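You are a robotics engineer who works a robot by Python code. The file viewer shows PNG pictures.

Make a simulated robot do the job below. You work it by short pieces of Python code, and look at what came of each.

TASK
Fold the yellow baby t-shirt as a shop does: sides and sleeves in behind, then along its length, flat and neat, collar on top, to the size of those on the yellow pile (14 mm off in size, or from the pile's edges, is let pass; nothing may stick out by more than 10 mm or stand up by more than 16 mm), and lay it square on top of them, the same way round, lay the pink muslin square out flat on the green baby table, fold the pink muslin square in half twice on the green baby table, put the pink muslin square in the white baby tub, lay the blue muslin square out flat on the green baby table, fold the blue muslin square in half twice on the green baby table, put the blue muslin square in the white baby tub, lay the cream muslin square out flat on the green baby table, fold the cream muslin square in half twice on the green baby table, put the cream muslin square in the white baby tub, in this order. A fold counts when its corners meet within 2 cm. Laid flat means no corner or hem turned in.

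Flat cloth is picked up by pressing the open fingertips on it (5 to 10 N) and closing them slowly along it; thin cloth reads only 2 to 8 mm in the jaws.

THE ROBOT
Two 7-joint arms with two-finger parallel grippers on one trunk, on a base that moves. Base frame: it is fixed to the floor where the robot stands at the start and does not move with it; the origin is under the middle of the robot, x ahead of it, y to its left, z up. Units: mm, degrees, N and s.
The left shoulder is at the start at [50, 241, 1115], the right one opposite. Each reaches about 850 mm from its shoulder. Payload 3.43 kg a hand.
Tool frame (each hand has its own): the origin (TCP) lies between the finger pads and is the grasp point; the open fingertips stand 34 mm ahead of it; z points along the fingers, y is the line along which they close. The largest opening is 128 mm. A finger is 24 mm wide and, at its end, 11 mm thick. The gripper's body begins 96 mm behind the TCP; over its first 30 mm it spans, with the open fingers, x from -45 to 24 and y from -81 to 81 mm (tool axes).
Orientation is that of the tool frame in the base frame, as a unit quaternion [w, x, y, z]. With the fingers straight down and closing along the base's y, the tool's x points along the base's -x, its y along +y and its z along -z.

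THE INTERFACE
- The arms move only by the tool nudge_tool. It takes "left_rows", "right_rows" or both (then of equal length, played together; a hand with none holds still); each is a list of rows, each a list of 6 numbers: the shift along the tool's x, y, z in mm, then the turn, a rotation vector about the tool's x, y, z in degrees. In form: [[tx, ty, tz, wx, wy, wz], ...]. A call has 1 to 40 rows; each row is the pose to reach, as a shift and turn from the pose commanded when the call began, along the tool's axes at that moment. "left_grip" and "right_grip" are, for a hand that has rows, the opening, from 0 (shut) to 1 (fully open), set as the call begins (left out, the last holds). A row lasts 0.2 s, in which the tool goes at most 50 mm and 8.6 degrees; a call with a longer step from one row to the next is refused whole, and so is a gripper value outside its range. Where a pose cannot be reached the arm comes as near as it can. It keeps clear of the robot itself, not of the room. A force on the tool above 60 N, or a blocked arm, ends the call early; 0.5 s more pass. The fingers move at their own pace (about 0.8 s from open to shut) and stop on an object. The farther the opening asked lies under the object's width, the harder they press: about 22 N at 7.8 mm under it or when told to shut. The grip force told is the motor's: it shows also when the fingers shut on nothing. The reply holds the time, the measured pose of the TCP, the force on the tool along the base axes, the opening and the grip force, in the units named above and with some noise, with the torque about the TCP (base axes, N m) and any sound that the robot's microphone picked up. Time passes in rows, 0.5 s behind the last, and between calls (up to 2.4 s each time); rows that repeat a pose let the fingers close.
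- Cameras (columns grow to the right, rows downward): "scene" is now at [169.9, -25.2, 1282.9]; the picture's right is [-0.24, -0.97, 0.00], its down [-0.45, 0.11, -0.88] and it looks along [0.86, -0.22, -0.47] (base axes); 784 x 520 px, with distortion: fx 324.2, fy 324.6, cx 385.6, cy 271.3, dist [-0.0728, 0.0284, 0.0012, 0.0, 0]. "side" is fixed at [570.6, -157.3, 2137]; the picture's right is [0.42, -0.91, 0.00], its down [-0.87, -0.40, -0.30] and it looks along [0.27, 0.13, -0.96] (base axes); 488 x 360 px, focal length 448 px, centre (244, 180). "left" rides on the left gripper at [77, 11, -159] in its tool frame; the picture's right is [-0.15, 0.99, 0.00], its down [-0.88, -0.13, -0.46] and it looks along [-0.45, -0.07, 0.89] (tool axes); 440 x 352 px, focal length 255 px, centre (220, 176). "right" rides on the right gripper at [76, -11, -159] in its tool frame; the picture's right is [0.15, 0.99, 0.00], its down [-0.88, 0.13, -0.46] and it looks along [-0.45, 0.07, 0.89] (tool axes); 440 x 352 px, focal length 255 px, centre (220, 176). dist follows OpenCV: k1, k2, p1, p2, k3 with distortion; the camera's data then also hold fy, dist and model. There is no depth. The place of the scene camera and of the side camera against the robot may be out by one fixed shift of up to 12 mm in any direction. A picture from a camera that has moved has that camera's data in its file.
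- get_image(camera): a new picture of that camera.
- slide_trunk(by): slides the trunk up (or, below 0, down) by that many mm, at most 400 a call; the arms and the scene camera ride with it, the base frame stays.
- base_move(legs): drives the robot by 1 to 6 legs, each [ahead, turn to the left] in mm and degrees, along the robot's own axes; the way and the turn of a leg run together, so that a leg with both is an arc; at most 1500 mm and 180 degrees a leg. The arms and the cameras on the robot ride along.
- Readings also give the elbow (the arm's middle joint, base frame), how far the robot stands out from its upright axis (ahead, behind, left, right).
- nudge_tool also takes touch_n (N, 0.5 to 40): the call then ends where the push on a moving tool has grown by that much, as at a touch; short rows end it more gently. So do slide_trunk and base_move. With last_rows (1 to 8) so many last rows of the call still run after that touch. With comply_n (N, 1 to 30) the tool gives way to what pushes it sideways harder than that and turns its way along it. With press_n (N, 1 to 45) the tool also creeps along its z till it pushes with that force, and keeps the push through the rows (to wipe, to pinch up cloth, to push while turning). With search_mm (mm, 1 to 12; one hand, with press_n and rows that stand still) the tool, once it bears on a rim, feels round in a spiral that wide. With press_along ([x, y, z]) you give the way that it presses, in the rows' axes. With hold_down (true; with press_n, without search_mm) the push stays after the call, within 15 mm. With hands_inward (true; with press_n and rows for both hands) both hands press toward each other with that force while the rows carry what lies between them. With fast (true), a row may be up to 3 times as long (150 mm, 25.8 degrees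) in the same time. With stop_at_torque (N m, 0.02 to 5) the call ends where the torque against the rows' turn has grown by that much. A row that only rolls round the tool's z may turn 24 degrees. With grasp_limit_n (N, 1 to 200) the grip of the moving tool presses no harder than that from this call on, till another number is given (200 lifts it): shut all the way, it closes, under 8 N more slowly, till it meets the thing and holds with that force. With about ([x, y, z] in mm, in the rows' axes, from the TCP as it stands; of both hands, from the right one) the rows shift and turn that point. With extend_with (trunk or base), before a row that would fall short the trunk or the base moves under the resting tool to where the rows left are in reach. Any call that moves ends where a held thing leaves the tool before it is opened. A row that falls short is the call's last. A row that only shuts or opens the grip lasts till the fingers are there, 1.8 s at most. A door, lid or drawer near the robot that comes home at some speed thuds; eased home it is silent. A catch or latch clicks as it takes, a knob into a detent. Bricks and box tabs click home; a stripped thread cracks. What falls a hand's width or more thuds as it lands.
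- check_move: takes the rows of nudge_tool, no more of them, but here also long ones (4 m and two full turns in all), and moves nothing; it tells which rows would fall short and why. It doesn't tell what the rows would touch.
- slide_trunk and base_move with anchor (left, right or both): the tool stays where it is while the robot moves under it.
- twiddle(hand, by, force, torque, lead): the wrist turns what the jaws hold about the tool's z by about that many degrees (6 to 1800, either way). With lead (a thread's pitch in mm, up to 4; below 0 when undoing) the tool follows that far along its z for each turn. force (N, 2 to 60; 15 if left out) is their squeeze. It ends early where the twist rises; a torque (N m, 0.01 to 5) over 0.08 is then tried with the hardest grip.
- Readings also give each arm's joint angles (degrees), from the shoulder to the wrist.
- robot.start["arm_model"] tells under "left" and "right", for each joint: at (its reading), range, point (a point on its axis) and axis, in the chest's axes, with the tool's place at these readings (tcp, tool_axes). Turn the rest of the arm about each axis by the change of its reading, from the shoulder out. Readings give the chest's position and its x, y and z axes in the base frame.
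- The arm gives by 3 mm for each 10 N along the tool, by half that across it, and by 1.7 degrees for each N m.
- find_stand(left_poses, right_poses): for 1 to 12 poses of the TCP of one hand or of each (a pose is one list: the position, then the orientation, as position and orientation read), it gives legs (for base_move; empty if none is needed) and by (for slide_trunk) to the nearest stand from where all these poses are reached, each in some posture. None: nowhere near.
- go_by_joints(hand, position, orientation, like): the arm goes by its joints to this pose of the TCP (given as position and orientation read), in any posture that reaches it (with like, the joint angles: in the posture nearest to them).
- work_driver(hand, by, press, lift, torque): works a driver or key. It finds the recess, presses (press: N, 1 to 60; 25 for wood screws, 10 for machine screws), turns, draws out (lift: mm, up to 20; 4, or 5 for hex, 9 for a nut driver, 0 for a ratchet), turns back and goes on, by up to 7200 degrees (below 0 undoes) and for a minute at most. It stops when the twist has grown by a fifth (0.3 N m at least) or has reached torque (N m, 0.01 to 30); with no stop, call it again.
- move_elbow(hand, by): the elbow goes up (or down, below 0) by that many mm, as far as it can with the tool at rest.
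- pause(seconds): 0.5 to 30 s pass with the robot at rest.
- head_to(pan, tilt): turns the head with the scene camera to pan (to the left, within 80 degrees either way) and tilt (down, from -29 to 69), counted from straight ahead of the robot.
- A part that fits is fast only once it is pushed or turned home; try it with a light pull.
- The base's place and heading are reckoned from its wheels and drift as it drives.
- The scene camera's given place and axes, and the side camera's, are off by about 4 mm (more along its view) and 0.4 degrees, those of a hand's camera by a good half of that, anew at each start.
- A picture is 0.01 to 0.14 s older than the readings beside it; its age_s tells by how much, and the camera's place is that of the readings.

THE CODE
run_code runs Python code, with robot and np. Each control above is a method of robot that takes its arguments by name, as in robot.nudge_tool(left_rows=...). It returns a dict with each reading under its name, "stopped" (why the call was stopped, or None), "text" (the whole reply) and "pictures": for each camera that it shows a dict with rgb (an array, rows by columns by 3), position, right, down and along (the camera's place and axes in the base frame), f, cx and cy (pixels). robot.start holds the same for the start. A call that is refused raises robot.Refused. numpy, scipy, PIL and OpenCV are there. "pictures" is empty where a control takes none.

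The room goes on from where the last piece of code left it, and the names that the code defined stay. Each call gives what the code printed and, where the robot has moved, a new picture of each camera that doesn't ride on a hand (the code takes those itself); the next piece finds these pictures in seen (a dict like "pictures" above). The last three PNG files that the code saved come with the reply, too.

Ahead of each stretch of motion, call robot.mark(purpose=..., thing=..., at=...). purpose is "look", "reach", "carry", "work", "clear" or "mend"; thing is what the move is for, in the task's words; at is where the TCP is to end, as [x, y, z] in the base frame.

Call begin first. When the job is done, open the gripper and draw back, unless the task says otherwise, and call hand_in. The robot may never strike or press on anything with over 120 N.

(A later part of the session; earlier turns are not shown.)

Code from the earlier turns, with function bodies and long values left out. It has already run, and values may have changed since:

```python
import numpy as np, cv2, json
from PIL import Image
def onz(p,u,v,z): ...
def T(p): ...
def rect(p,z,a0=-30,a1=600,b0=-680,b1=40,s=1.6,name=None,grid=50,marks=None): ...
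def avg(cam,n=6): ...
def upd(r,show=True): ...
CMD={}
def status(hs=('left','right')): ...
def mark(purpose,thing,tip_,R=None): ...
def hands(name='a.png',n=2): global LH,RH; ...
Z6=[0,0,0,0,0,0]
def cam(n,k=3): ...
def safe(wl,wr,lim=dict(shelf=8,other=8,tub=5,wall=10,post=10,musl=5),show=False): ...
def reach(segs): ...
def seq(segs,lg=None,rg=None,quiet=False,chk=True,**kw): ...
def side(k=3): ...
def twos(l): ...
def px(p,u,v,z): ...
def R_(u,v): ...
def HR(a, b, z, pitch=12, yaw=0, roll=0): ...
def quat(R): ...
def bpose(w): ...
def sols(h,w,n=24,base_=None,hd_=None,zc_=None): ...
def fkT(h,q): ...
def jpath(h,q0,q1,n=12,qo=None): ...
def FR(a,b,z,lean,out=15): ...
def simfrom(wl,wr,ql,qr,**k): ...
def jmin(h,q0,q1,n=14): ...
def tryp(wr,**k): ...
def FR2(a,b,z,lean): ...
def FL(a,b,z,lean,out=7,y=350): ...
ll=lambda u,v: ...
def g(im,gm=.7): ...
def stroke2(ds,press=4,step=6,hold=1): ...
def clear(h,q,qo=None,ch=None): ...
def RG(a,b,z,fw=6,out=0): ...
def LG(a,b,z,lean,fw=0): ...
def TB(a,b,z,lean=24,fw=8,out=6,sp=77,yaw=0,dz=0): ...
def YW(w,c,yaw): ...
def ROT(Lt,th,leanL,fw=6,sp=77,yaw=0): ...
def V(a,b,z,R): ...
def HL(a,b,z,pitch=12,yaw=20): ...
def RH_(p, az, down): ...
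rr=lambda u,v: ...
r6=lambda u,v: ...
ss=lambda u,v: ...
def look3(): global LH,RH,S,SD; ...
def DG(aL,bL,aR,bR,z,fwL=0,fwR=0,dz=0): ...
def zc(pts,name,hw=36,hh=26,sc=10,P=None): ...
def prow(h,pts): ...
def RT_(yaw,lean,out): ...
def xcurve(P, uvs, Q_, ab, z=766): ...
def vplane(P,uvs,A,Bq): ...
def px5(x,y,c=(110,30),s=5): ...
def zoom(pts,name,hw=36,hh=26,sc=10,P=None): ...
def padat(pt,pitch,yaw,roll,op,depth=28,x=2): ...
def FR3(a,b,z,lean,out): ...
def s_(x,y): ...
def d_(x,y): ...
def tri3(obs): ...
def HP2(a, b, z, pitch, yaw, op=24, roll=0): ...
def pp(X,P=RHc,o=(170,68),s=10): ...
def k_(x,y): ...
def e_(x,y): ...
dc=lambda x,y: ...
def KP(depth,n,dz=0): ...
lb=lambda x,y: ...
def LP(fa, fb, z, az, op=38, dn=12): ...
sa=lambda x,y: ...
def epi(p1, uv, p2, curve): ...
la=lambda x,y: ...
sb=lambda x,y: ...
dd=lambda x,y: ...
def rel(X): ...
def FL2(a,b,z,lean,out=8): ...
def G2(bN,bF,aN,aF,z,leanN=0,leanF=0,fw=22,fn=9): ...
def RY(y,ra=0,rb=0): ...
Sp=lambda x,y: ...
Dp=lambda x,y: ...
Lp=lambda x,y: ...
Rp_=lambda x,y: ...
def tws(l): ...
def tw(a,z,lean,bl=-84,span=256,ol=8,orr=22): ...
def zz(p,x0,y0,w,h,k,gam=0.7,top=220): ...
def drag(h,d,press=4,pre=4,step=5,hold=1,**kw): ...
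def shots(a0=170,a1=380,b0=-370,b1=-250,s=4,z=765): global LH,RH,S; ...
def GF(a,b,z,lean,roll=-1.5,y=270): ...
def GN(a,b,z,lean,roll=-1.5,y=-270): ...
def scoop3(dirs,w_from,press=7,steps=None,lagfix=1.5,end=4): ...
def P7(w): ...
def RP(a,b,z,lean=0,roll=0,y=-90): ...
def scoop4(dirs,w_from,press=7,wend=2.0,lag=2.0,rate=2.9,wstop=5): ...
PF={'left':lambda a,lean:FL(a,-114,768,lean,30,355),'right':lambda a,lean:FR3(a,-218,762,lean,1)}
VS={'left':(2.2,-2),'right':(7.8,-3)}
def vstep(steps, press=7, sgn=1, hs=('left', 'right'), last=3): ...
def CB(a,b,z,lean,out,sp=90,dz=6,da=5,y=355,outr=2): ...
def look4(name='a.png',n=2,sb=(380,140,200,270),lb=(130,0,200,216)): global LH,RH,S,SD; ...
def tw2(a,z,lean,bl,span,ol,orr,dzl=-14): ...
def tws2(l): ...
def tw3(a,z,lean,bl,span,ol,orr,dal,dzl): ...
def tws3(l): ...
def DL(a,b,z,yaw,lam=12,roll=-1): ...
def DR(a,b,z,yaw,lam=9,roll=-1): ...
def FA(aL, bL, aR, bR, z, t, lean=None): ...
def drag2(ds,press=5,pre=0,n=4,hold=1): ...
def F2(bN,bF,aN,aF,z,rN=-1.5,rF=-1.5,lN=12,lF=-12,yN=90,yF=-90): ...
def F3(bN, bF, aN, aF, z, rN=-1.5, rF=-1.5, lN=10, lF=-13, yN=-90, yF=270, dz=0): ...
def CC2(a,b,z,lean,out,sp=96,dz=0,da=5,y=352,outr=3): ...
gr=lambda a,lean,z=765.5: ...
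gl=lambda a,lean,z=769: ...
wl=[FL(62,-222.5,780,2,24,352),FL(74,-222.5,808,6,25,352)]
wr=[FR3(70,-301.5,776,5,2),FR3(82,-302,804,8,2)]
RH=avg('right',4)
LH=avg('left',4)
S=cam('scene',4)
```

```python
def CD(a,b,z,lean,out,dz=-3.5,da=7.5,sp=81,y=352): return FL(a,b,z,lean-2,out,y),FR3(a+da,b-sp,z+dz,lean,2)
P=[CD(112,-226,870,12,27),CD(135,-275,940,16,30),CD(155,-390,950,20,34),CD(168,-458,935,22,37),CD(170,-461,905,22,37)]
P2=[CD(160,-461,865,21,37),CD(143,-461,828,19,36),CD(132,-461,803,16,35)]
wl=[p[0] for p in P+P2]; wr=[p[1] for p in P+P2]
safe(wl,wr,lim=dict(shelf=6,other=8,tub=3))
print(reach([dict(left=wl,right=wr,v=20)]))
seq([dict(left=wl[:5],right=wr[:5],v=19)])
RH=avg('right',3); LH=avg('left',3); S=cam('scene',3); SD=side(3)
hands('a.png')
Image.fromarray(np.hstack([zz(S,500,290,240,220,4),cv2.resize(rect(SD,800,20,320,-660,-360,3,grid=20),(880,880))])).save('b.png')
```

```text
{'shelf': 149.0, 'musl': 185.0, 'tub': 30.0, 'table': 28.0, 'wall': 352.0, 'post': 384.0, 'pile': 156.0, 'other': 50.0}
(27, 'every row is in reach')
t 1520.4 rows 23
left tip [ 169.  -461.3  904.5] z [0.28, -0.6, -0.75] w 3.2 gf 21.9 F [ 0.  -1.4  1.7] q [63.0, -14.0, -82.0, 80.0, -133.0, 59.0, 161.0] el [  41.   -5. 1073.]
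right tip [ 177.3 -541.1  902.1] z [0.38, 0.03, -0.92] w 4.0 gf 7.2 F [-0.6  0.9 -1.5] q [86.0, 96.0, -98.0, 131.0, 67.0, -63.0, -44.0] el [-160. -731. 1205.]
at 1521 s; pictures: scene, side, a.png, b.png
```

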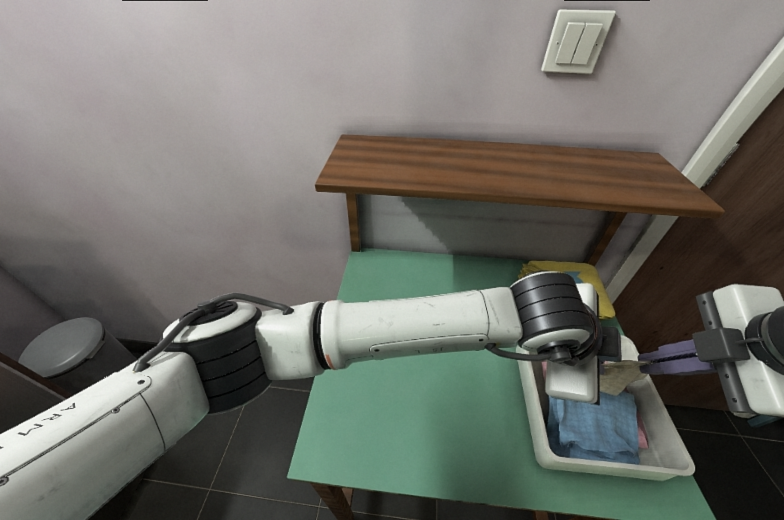

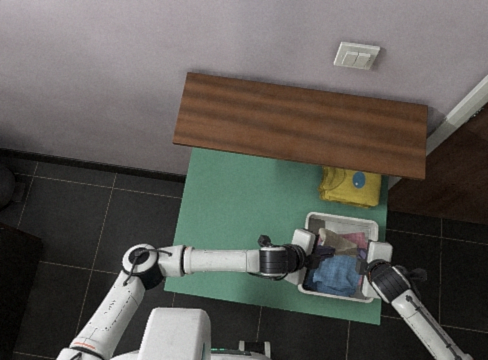

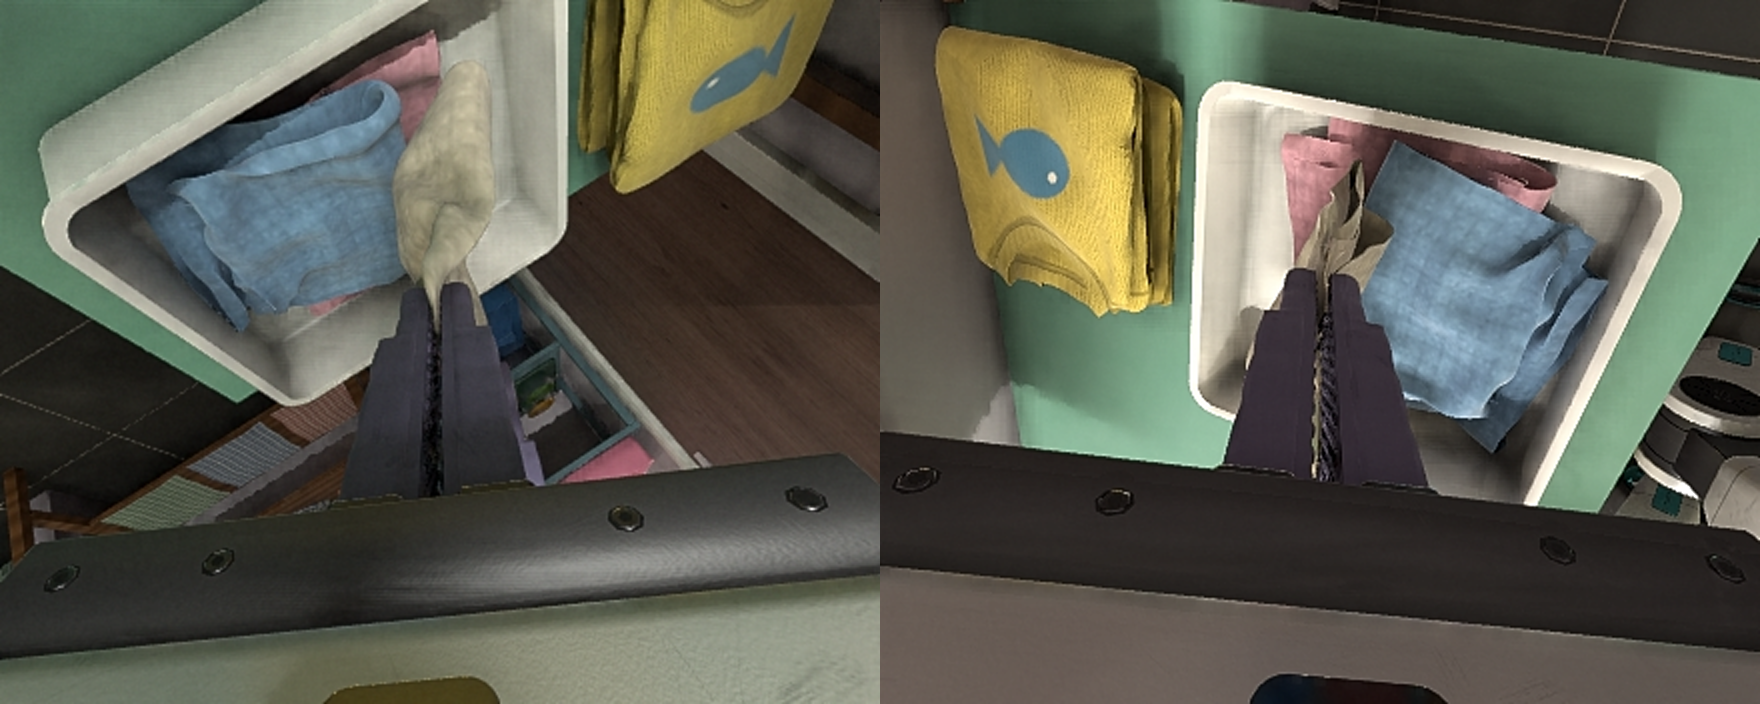

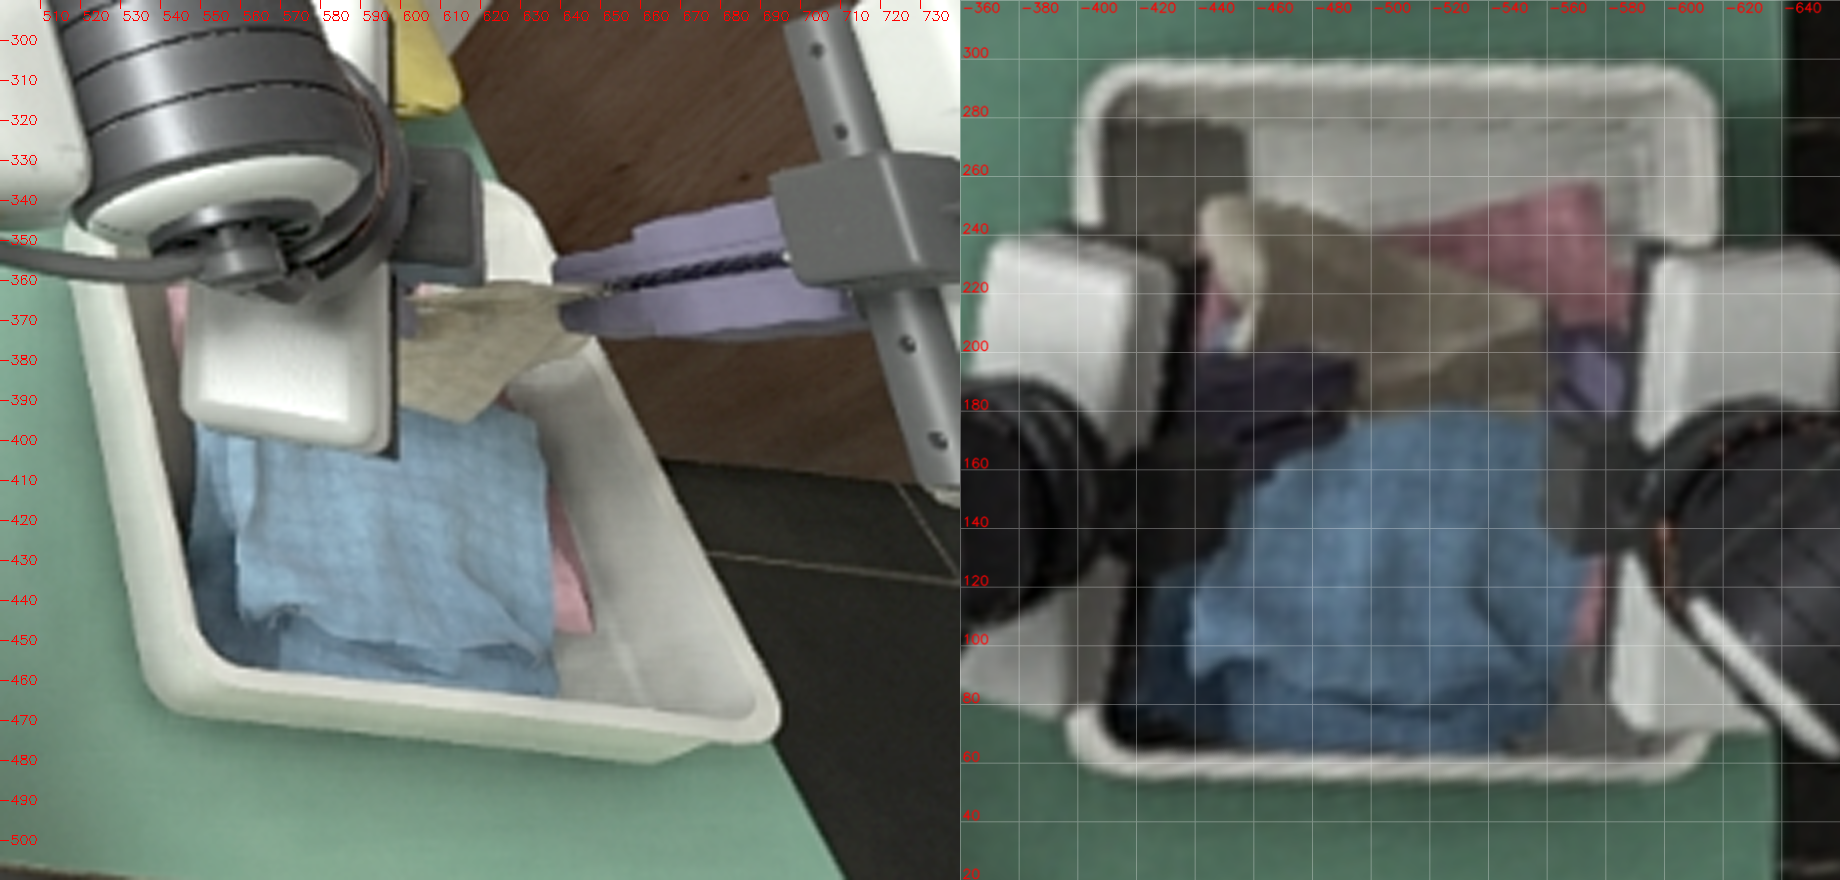

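```python
Image.fromarray(np.hstack([zz(RH,170,60,120,120,7,0.9,255),zz(LH,170,10,120,140,6,0.9,220)])).save('a.png')
print('lower right',tri3([(S,(617,395.5)),(RH,(256,120))]))
print('left bottom',tri3([(LH,(233,31)),(SD,(321.5,228.5))]))
print('blue far right',tri3([(S,(634,398)),(RH,(258,71))]))
print('upper right',T(onz(RH,238,80,815)).round(),T(onz(RH,238,80,800)).round())
```

```text
lower right (array([ 174.2, -547.5,  806. ]), [1.5, 1.5])
left bottom (array([ 249. , -449.1,  801.6]), [2.0, 2.0])
blue far right (array([ 187.5, -595.5,  780. ]), [3.7, 3.7])
upper right [ 202. -585.  815.] [ 206. -583.  800.]
at 1521 s; pictures: a.png
```

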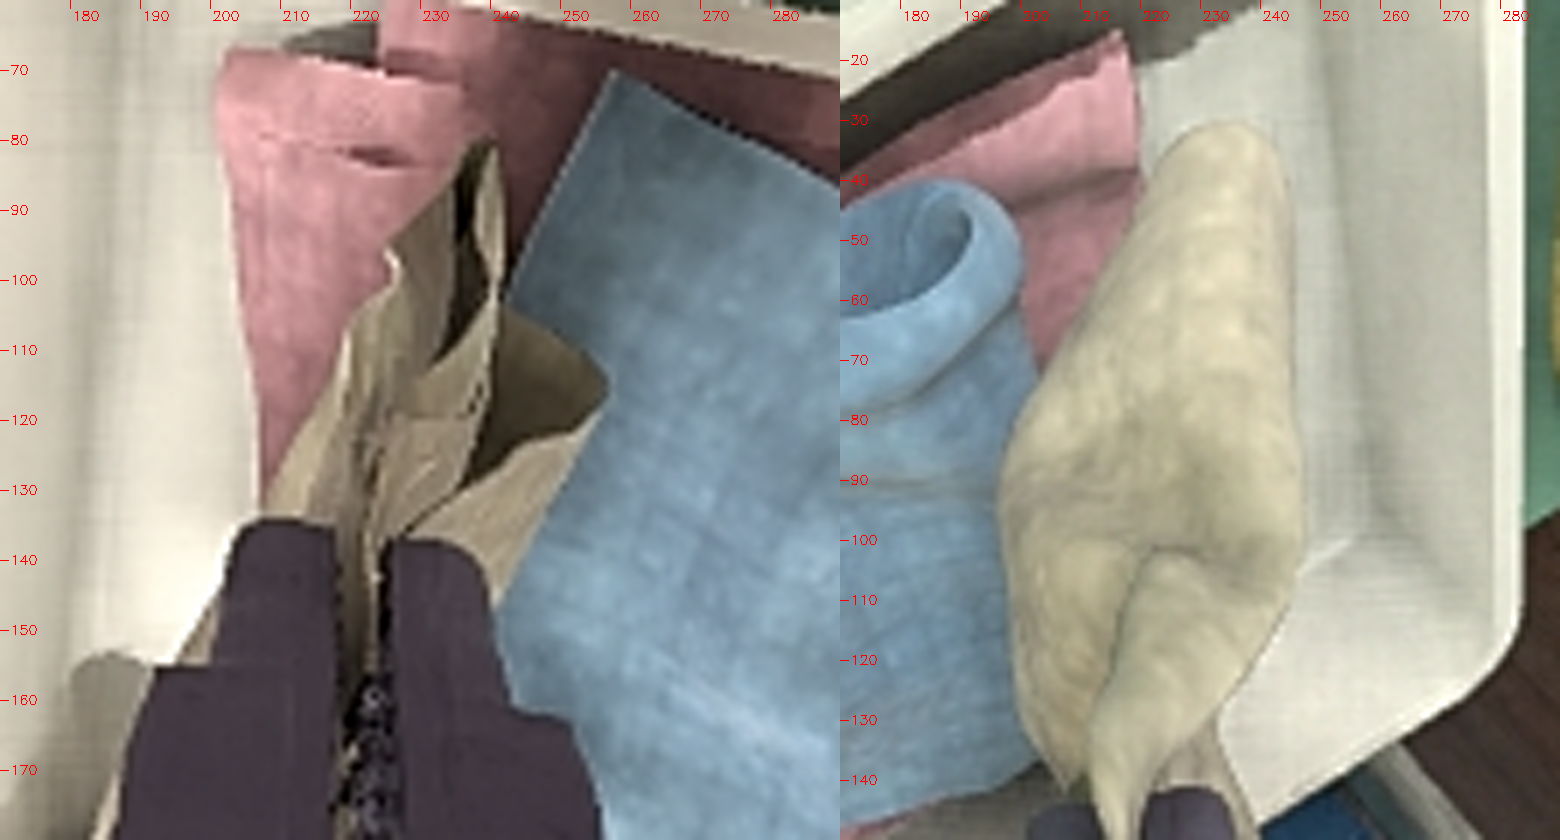

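```python
def CE(aL,zL,aR,zR,lean,out,b=-463): 
    sp=np.sqrt(81.4**2-(aR-aL)**2-(zR-zL+3.5)**2); return FL(aL,b,zL,lean-2,out,351),FR3(aR,b-sp,zR,lean,2)
P=[CE(188,897,208,894,28,39),CE(192,874,213,870,29,39),CE(173,870,191,866,27,38),CE(148,856,161,851,24,37),CE(127,832,136,826,21,36),CE(117,811,124,804,18,35),CE(115,803,122,795,17,35)]
wl=[p[0] for p in P]; wr=[p[1] for p in P]
safe(wl,wr,lim=dict(shelf=6,other=8,tub=3))
seq([dict(left=wl[:2],right=wr[:2],v=10),dict(left=wl[2:5],right=wr[2:5],v=10)])
S=cam('scene',3); SD=side(3)
hands('a.png')
Image.fromarray(np.hstack([zz(S,500,290,240,220,4),cv2.resize(rect(SD,790,20,320,-660,-360,3,grid=20),(880,880))])).save('b.png')
```

```text
{'shelf': 144.0, 'musl': 181.0, 'tub': 23.0, 'table': 27.0, 'wall': 324.0, 'post': 405.0, 'pile': 117.0, 'other': 58.0}
t 1525.0 rows 19
left tip [ 126.6 -462.9  832.4] z [0.26, -0.59, -0.77] w 3.0 gf 21.9 F [-0.3 -1.8  2.5] q [55.0, -13.0, -89.0, 80.0, -141.0, 56.0, 165.0] el [  20.   -6. 1036.]
right tip [ 136.7 -543.8  826.6] z [0.36, 0.03, -0.93] w 4.0 gf 6.7 F [-1.   0.6 -0.6] q [82.0, 97.0, -113.0, 132.0, 52.0, -51.0, -37.0] el [-168. -732. 1203.]
at 1525 s; pictures: scene, side, a.png, b.png
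```

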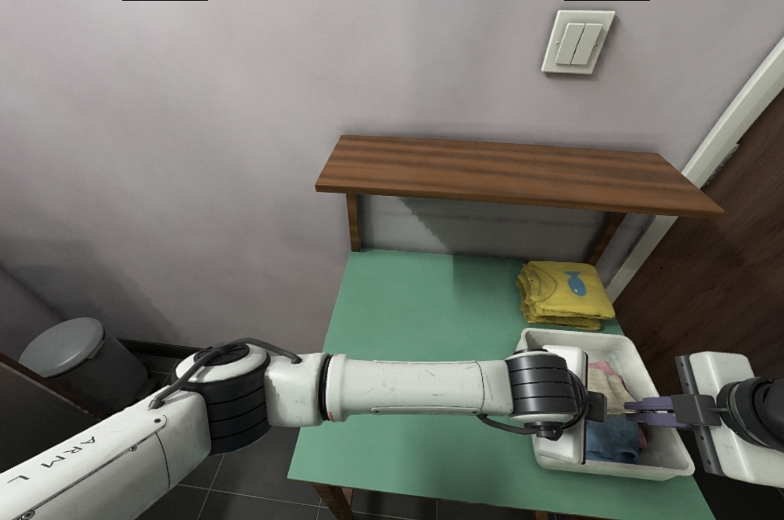

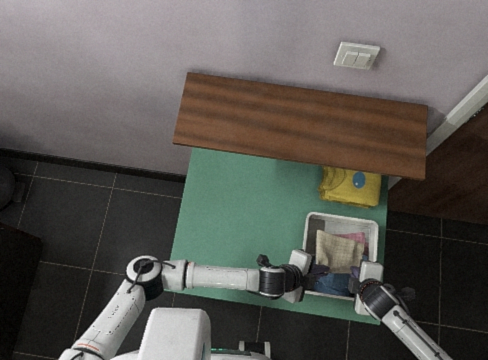

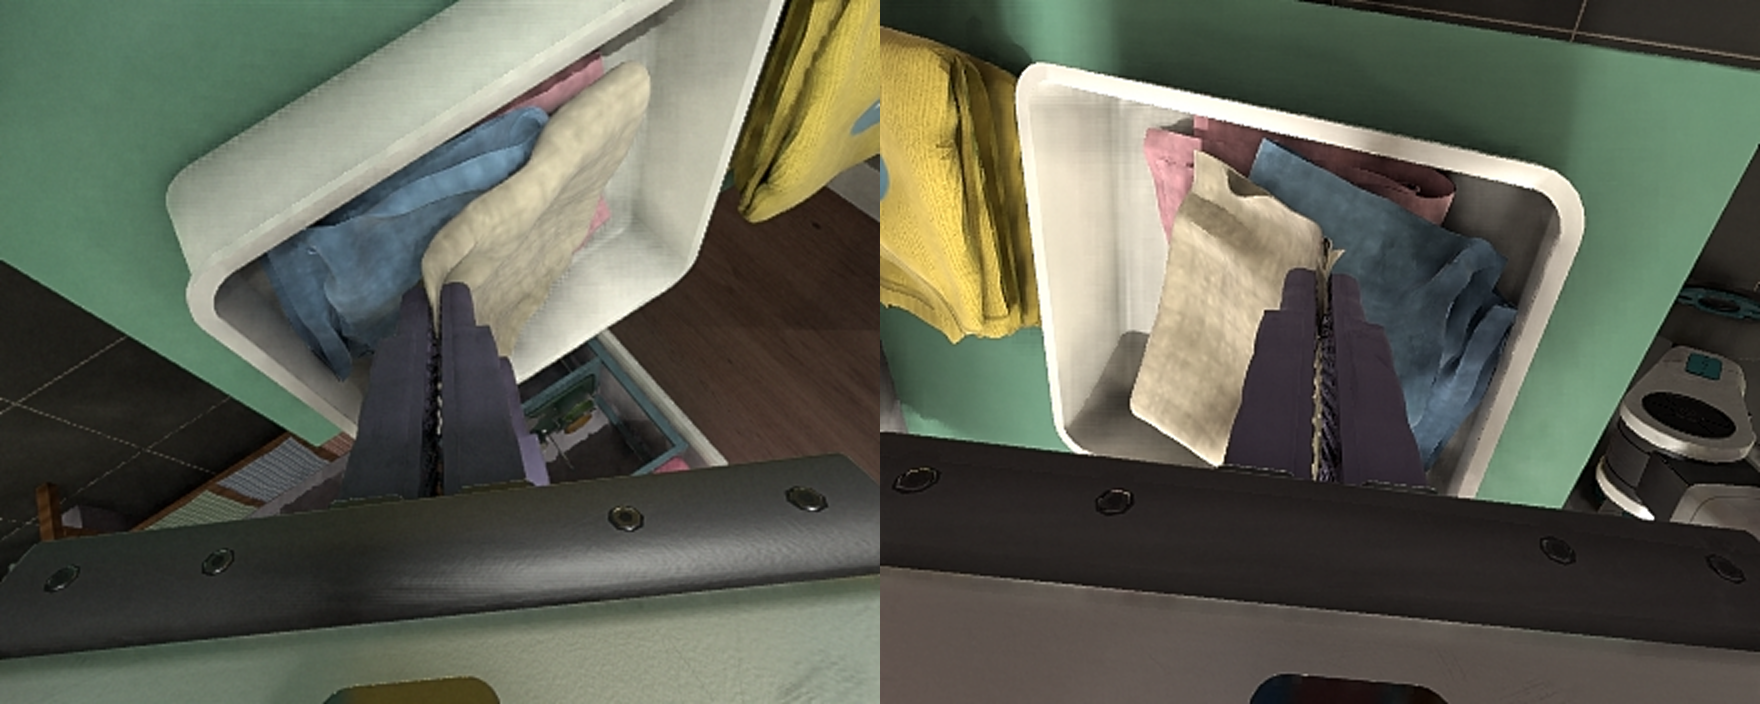

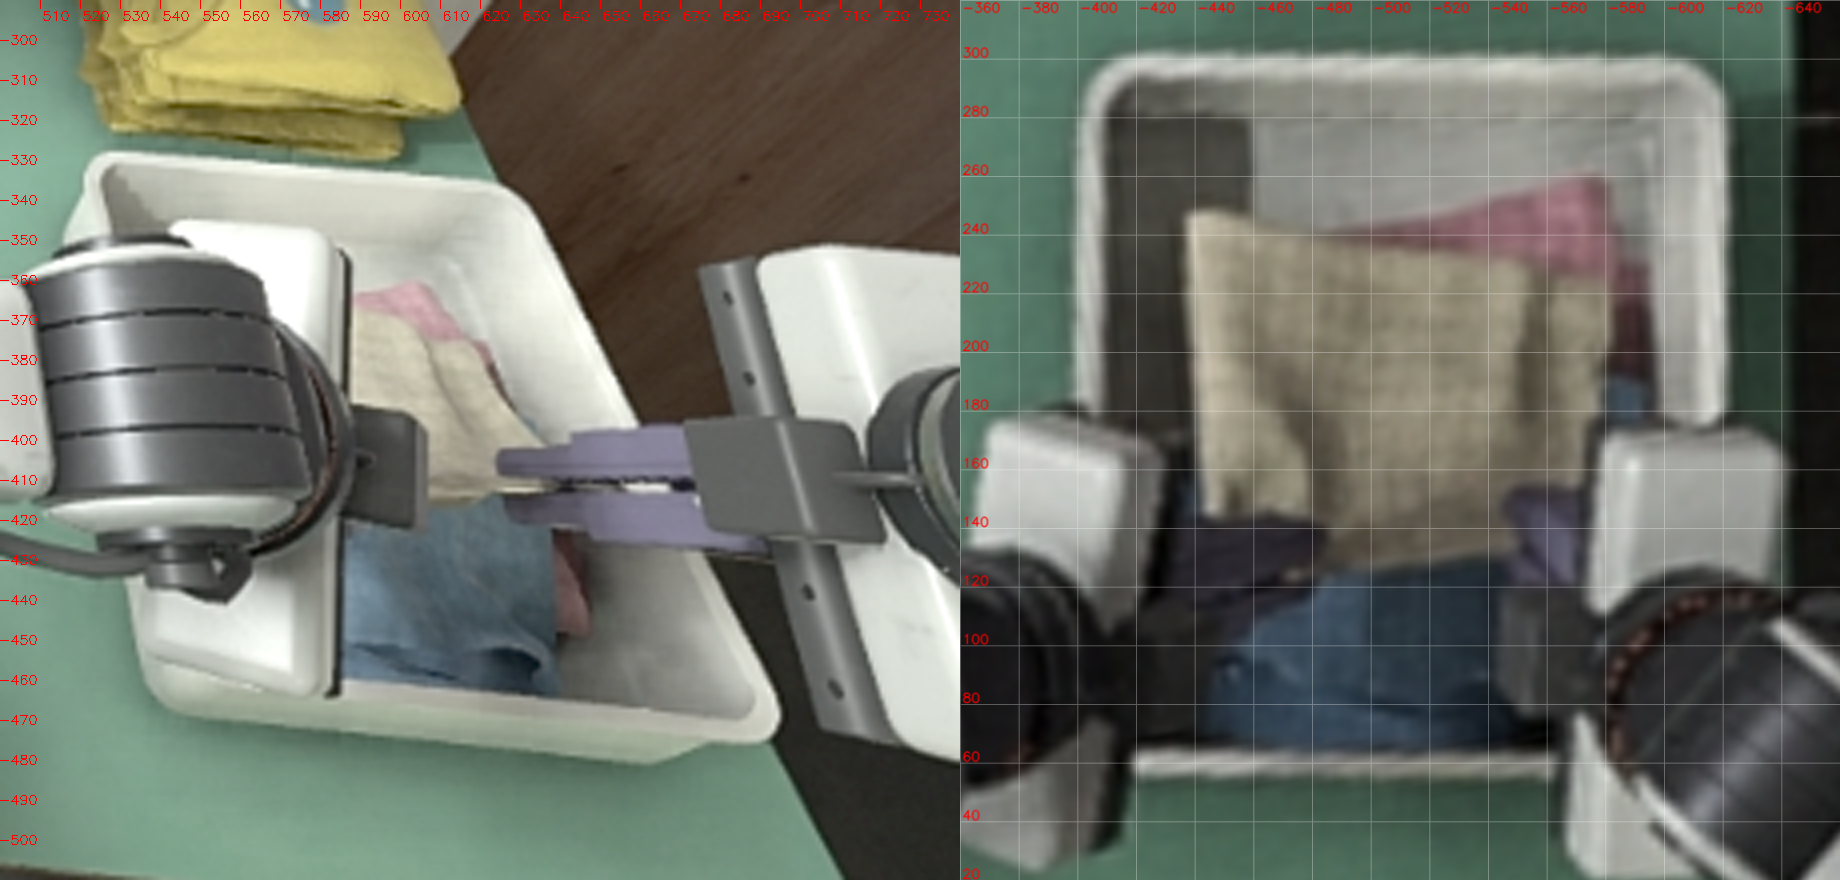

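```python
P=[CE(119,813,127,806,18,35),CE(118,802,126,793,16,35)]
seq([dict(left=[p[0] for p in P],right=[p[1] for p in P],v=8)])
mark('clear','cream muslin square',(112,-548,850),FR3(0,0,0,10,2)[1])
seq([dict(left=[P[1][0]],right=[P[1][1]],v=8,hold=1)],lg=26,rg=28,quiet=True)
wl=[FL(113,-462,813,12,35,351),FL(110,-458,828,10,35,351),FL(110,-445,858,10,35,350)]; wr=[FR3(120,-544,804,14,2),FR3(115,-545,822,12,2),FR3(115,-545,858,10,2)]
safe(wl,wr,lim=dict(shelf=6,other=8,tub=3))
seq([dict(left=wl,right=wr,v=8)])
S=cam('scene',3); SD=side(3)
hands('a.png',4)
Image.fromarray(np.hstack([zz(S,500,290,240,220,4),cv2.resize(rect(SD,790,20,320,-660,-360,3,grid=20),(880,880))])).save('b.png')
```

```text
t 1526.8 rows 7
left tip [ 118.5 -462.9  802.3] z [0.2, -0.58, -0.79] w 3.0 gf 21.7 F [-0.1 -2.3  1.6] q [57.0, -14.0, -94.0, 75.0, -133.0, 50.0, 166.0] el [  26.  -10. 1047.]
right tip [ 126.7 -544.   793.5] z [0.28, 0.03, -0.96] w 4.0 gf 7.3 F [-1.1  1.4 -0.4] q [80.0, 92.0, -115.0, 127.0, 53.0, -50.0, -36.0] el [-144. -730. 1198.]
{'shelf': 198.0, 'musl': 237.0, 'tub': 18.0, 'table': 25.0, 'wall': 392.0, 'post': 442.0, 'pile': 192.0, 'other': 60.0}
t 1530.8 rows 11
left tip [ 110.  -444.1  858.5] z [0.14, -0.57, -0.81] w 26.0 gf 0.1 F [-0.6 -1.2  1.3] q [59.0, -11.0, -86.0, 84.0, -128.0, 61.0, 164.0] el [  34.    7. 1055.]
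right tip [ 115.7 -544.8  858.2] z [0.18, 0.03, -0.98] w 28.0 gf 0.0 F [-0.2 -0.1 -0.9] q [85.0, 96.0, -104.0, 130.0, 72.0, -66.0, -47.0] el [-162. -732. 1204.]
at 1531 s; pictures: scene, side, a.png, b.png
```

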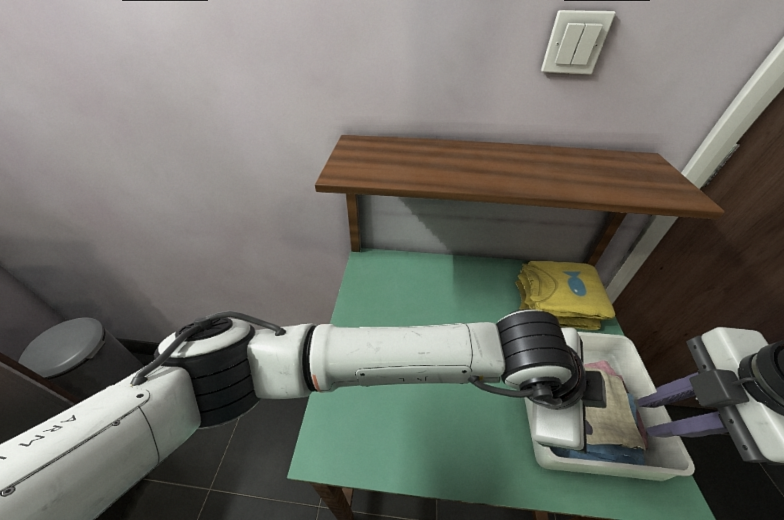

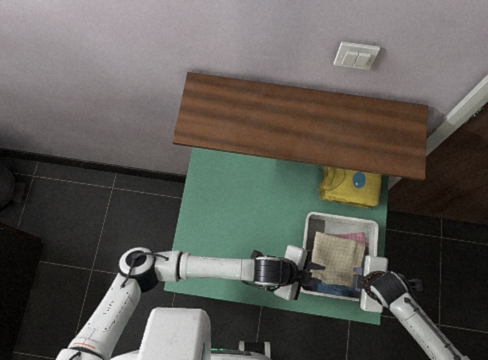

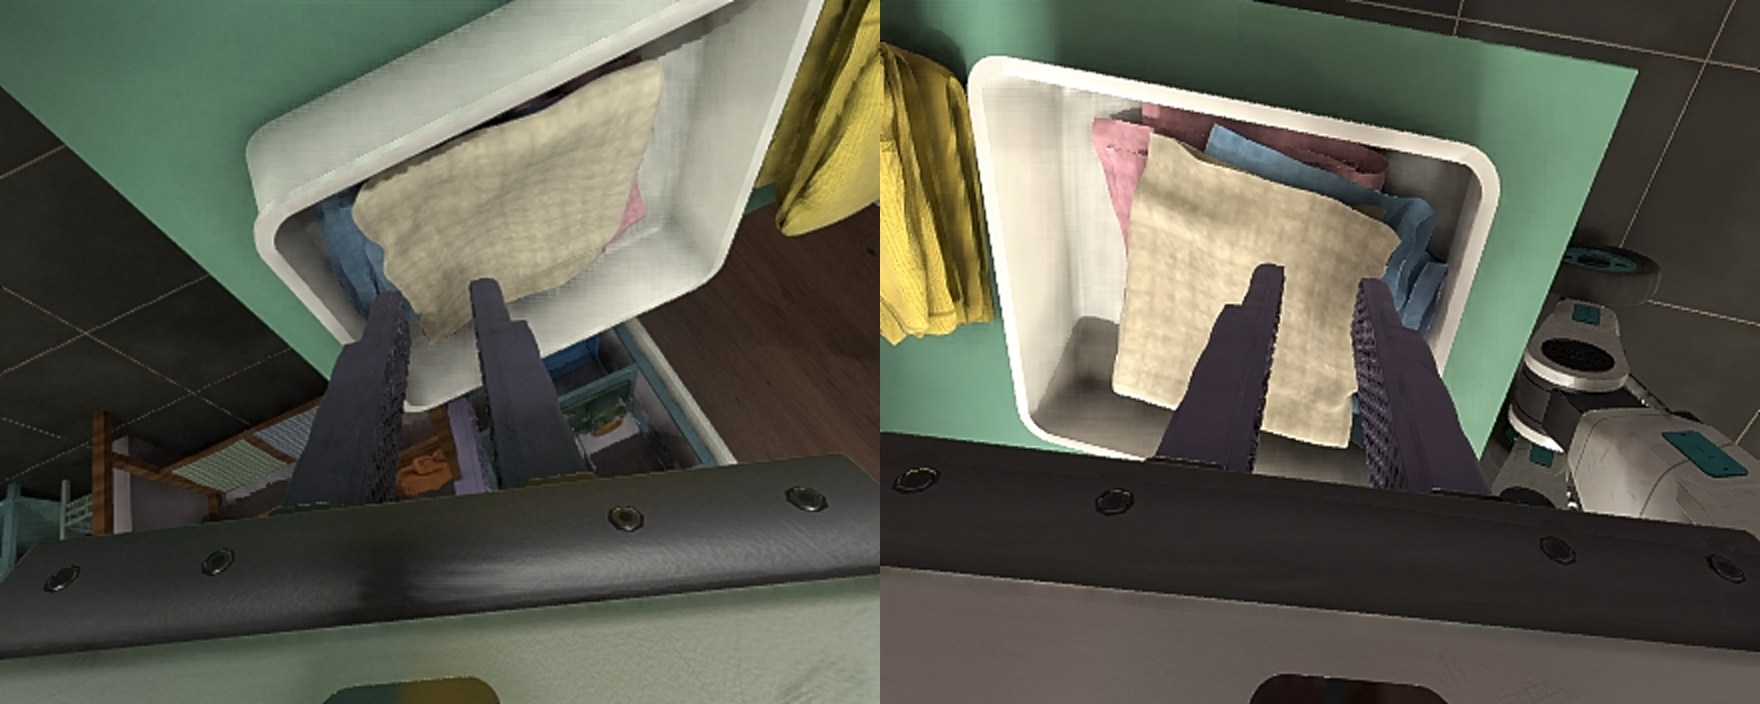

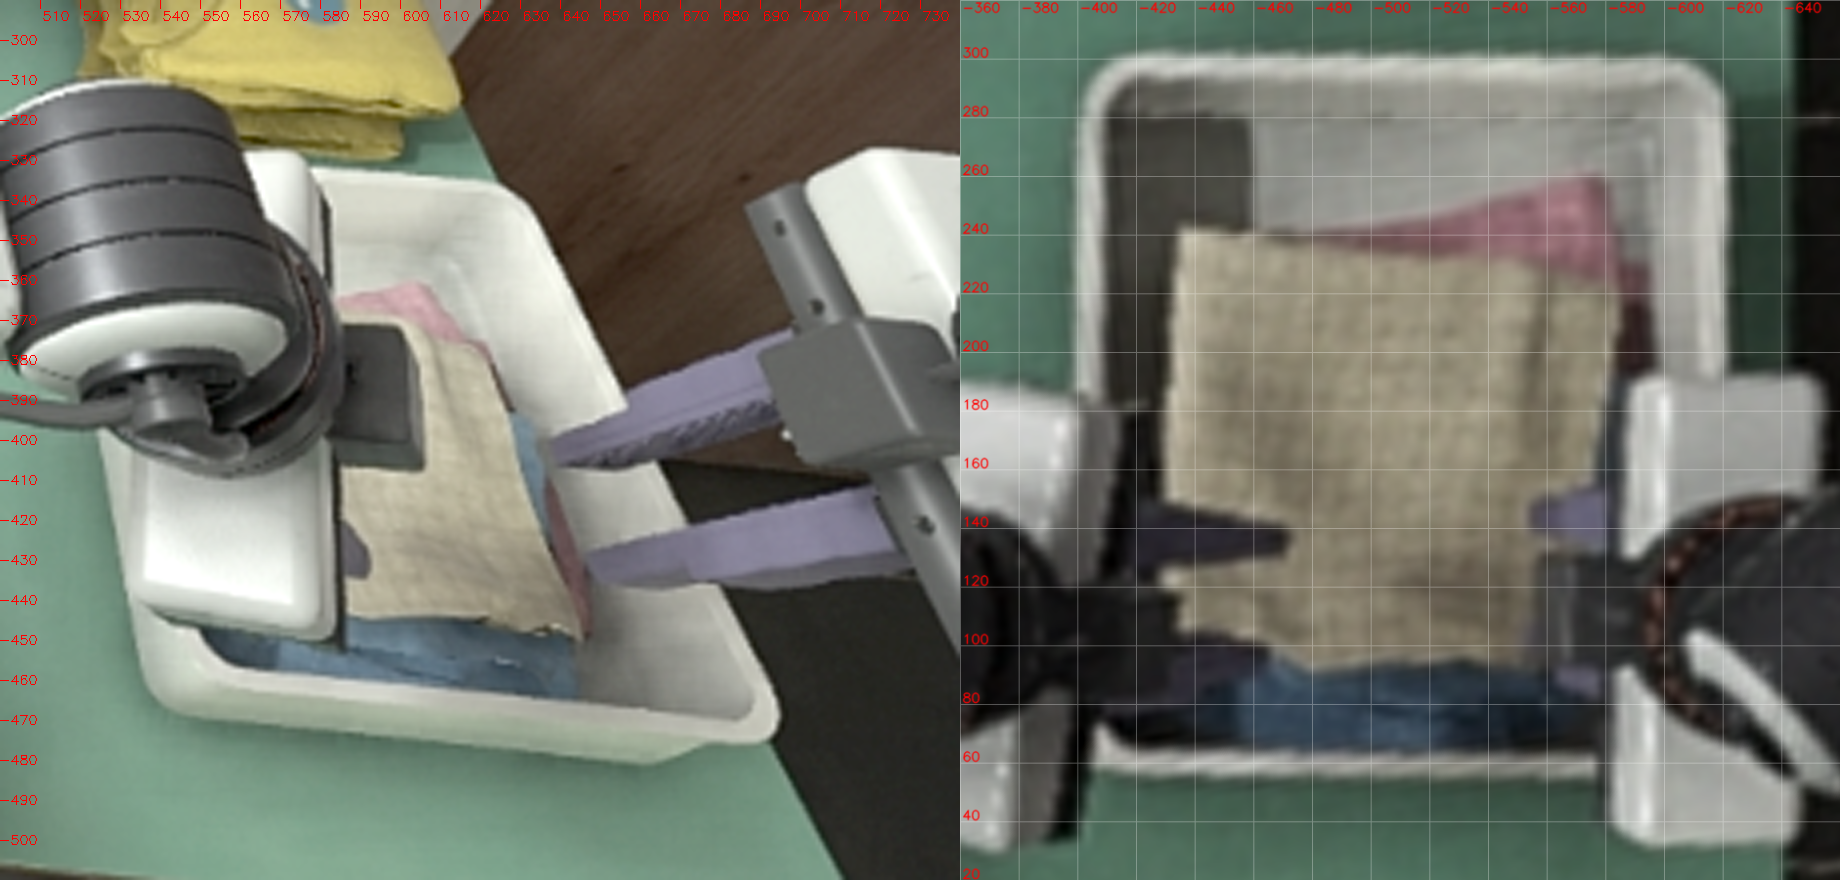

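```python
RH=avg('right',10); LH=avg('left',8); S=cam('scene',8)
Image.fromarray(np.hstack([zz(RH,90,35,110,110,8,0.9,255),zz(RH,210,75,110,110,8,0.6,220)])).save('a.png')
Image.fromarray(zz(S,575,350,90,120,9,0.9,255)).save('b.png')
for n,uv,z in [('pink top',(106,59),772),('pink bottom',(132,51),767)]: print(n,T(onz(RH,*uv,z)).round(1))
```

```text
pink top [ 266.5 -585.4  772. ]
pink bottom [ 238.8 -597.6  767. ]
at 1531 s; pictures: a.png, b.png
```

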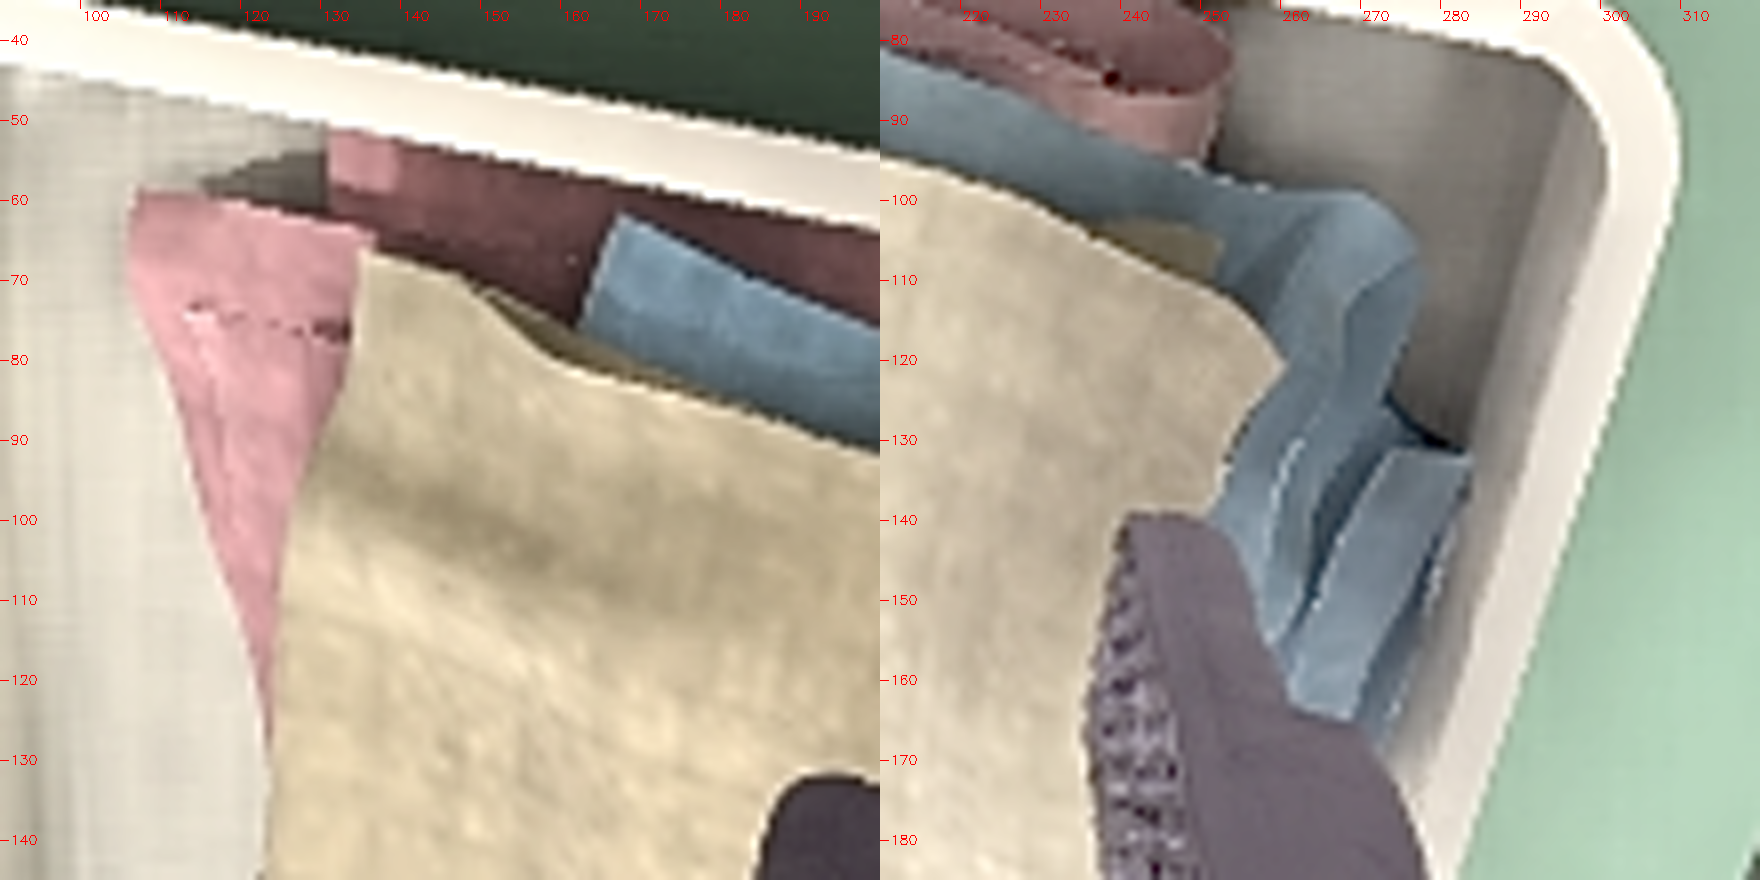

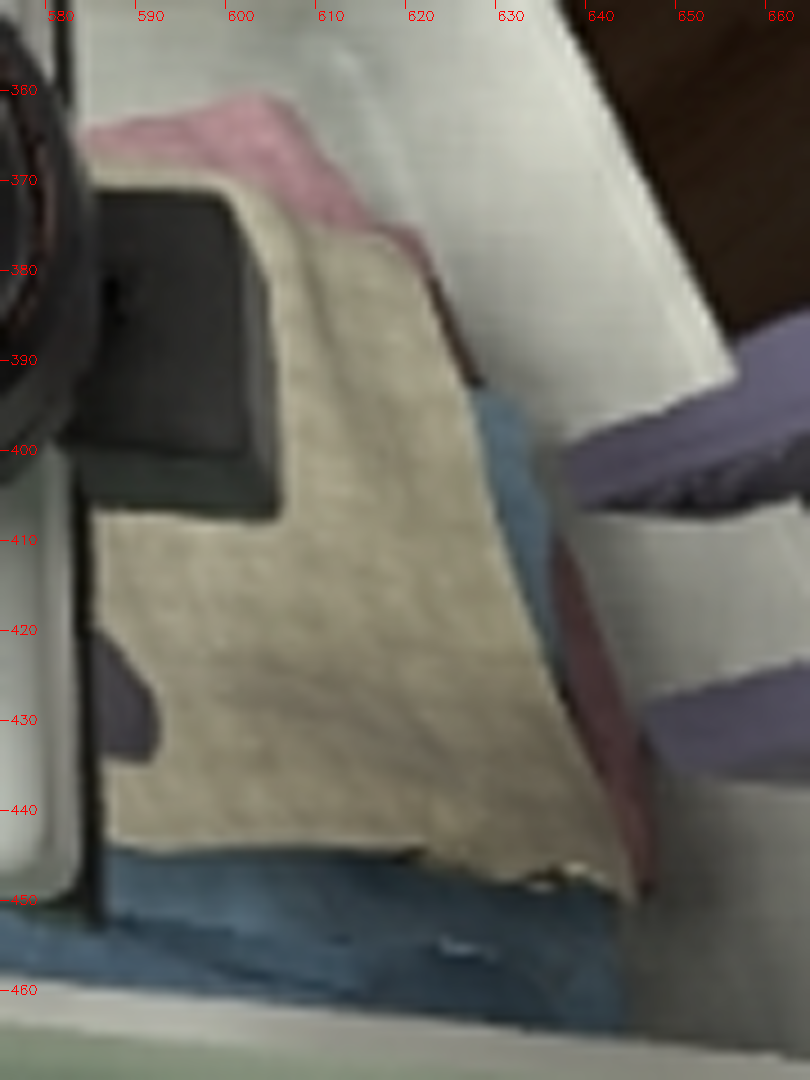

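```python
mark('clear','cream muslin square',(70,-610,975),FR3(0,0,0,10,8)[1])
wl=[FL(108,-400,905,10,33,346),FL(90,-250,950,10,26,338),FL(70,-90,960,10,18,330)]; wr=[FR3(110,-555,900,10,3),FR3(92,-585,950,10,6),FR3(72,-612,975,10,8)]
safe(wl,wr,lim=dict(shelf=6,other=8,tub=3))
seq([dict(left=wl,right=wr,v=28)],lg=128,rg=128)
S=cam('scene',8); SD=side(8); RH=avg('right',6); LH=avg('left',4)
Image.fromarray(np.hstack([zz(S,500,245,210,245,4,1.0,255),cv2.resize(rect(SD,815,20,540,-660,-360,2,grid=20),(565,980))])).save('a.png')
hands('b.png',3)
```

```text
{'shelf': 192.0, 'musl': 231.0, 'tub': 29.0, 'table': 85.0, 'wall': 392.0, 'post': 404.0, 'pile': 205.0, 'other': 77.0}
t 1534.5 rows 16
left tip [ 71.2 -89.3 961.6] z [0.16, -0.31, -0.94] w 128.0 gf 0.0 F [-0.9 -0.3  1.8] q [74.0, 44.0, -71.0, 136.0, -101.0, 84.0, 142.0] el [ -25.  282. 1147.]
right tip [  72.5 -612.4  975.8] z [0.18, 0.14, -0.97] w 128.0 gf 0.2 F [-0.8 -0.2 -0.3] q [98.0, 116.0, -88.0, 127.0, 97.0, -87.0, -73.0] el [-264. -720. 1192.]
at 1534 s; pictures: scene, side, a.png, b.png
```

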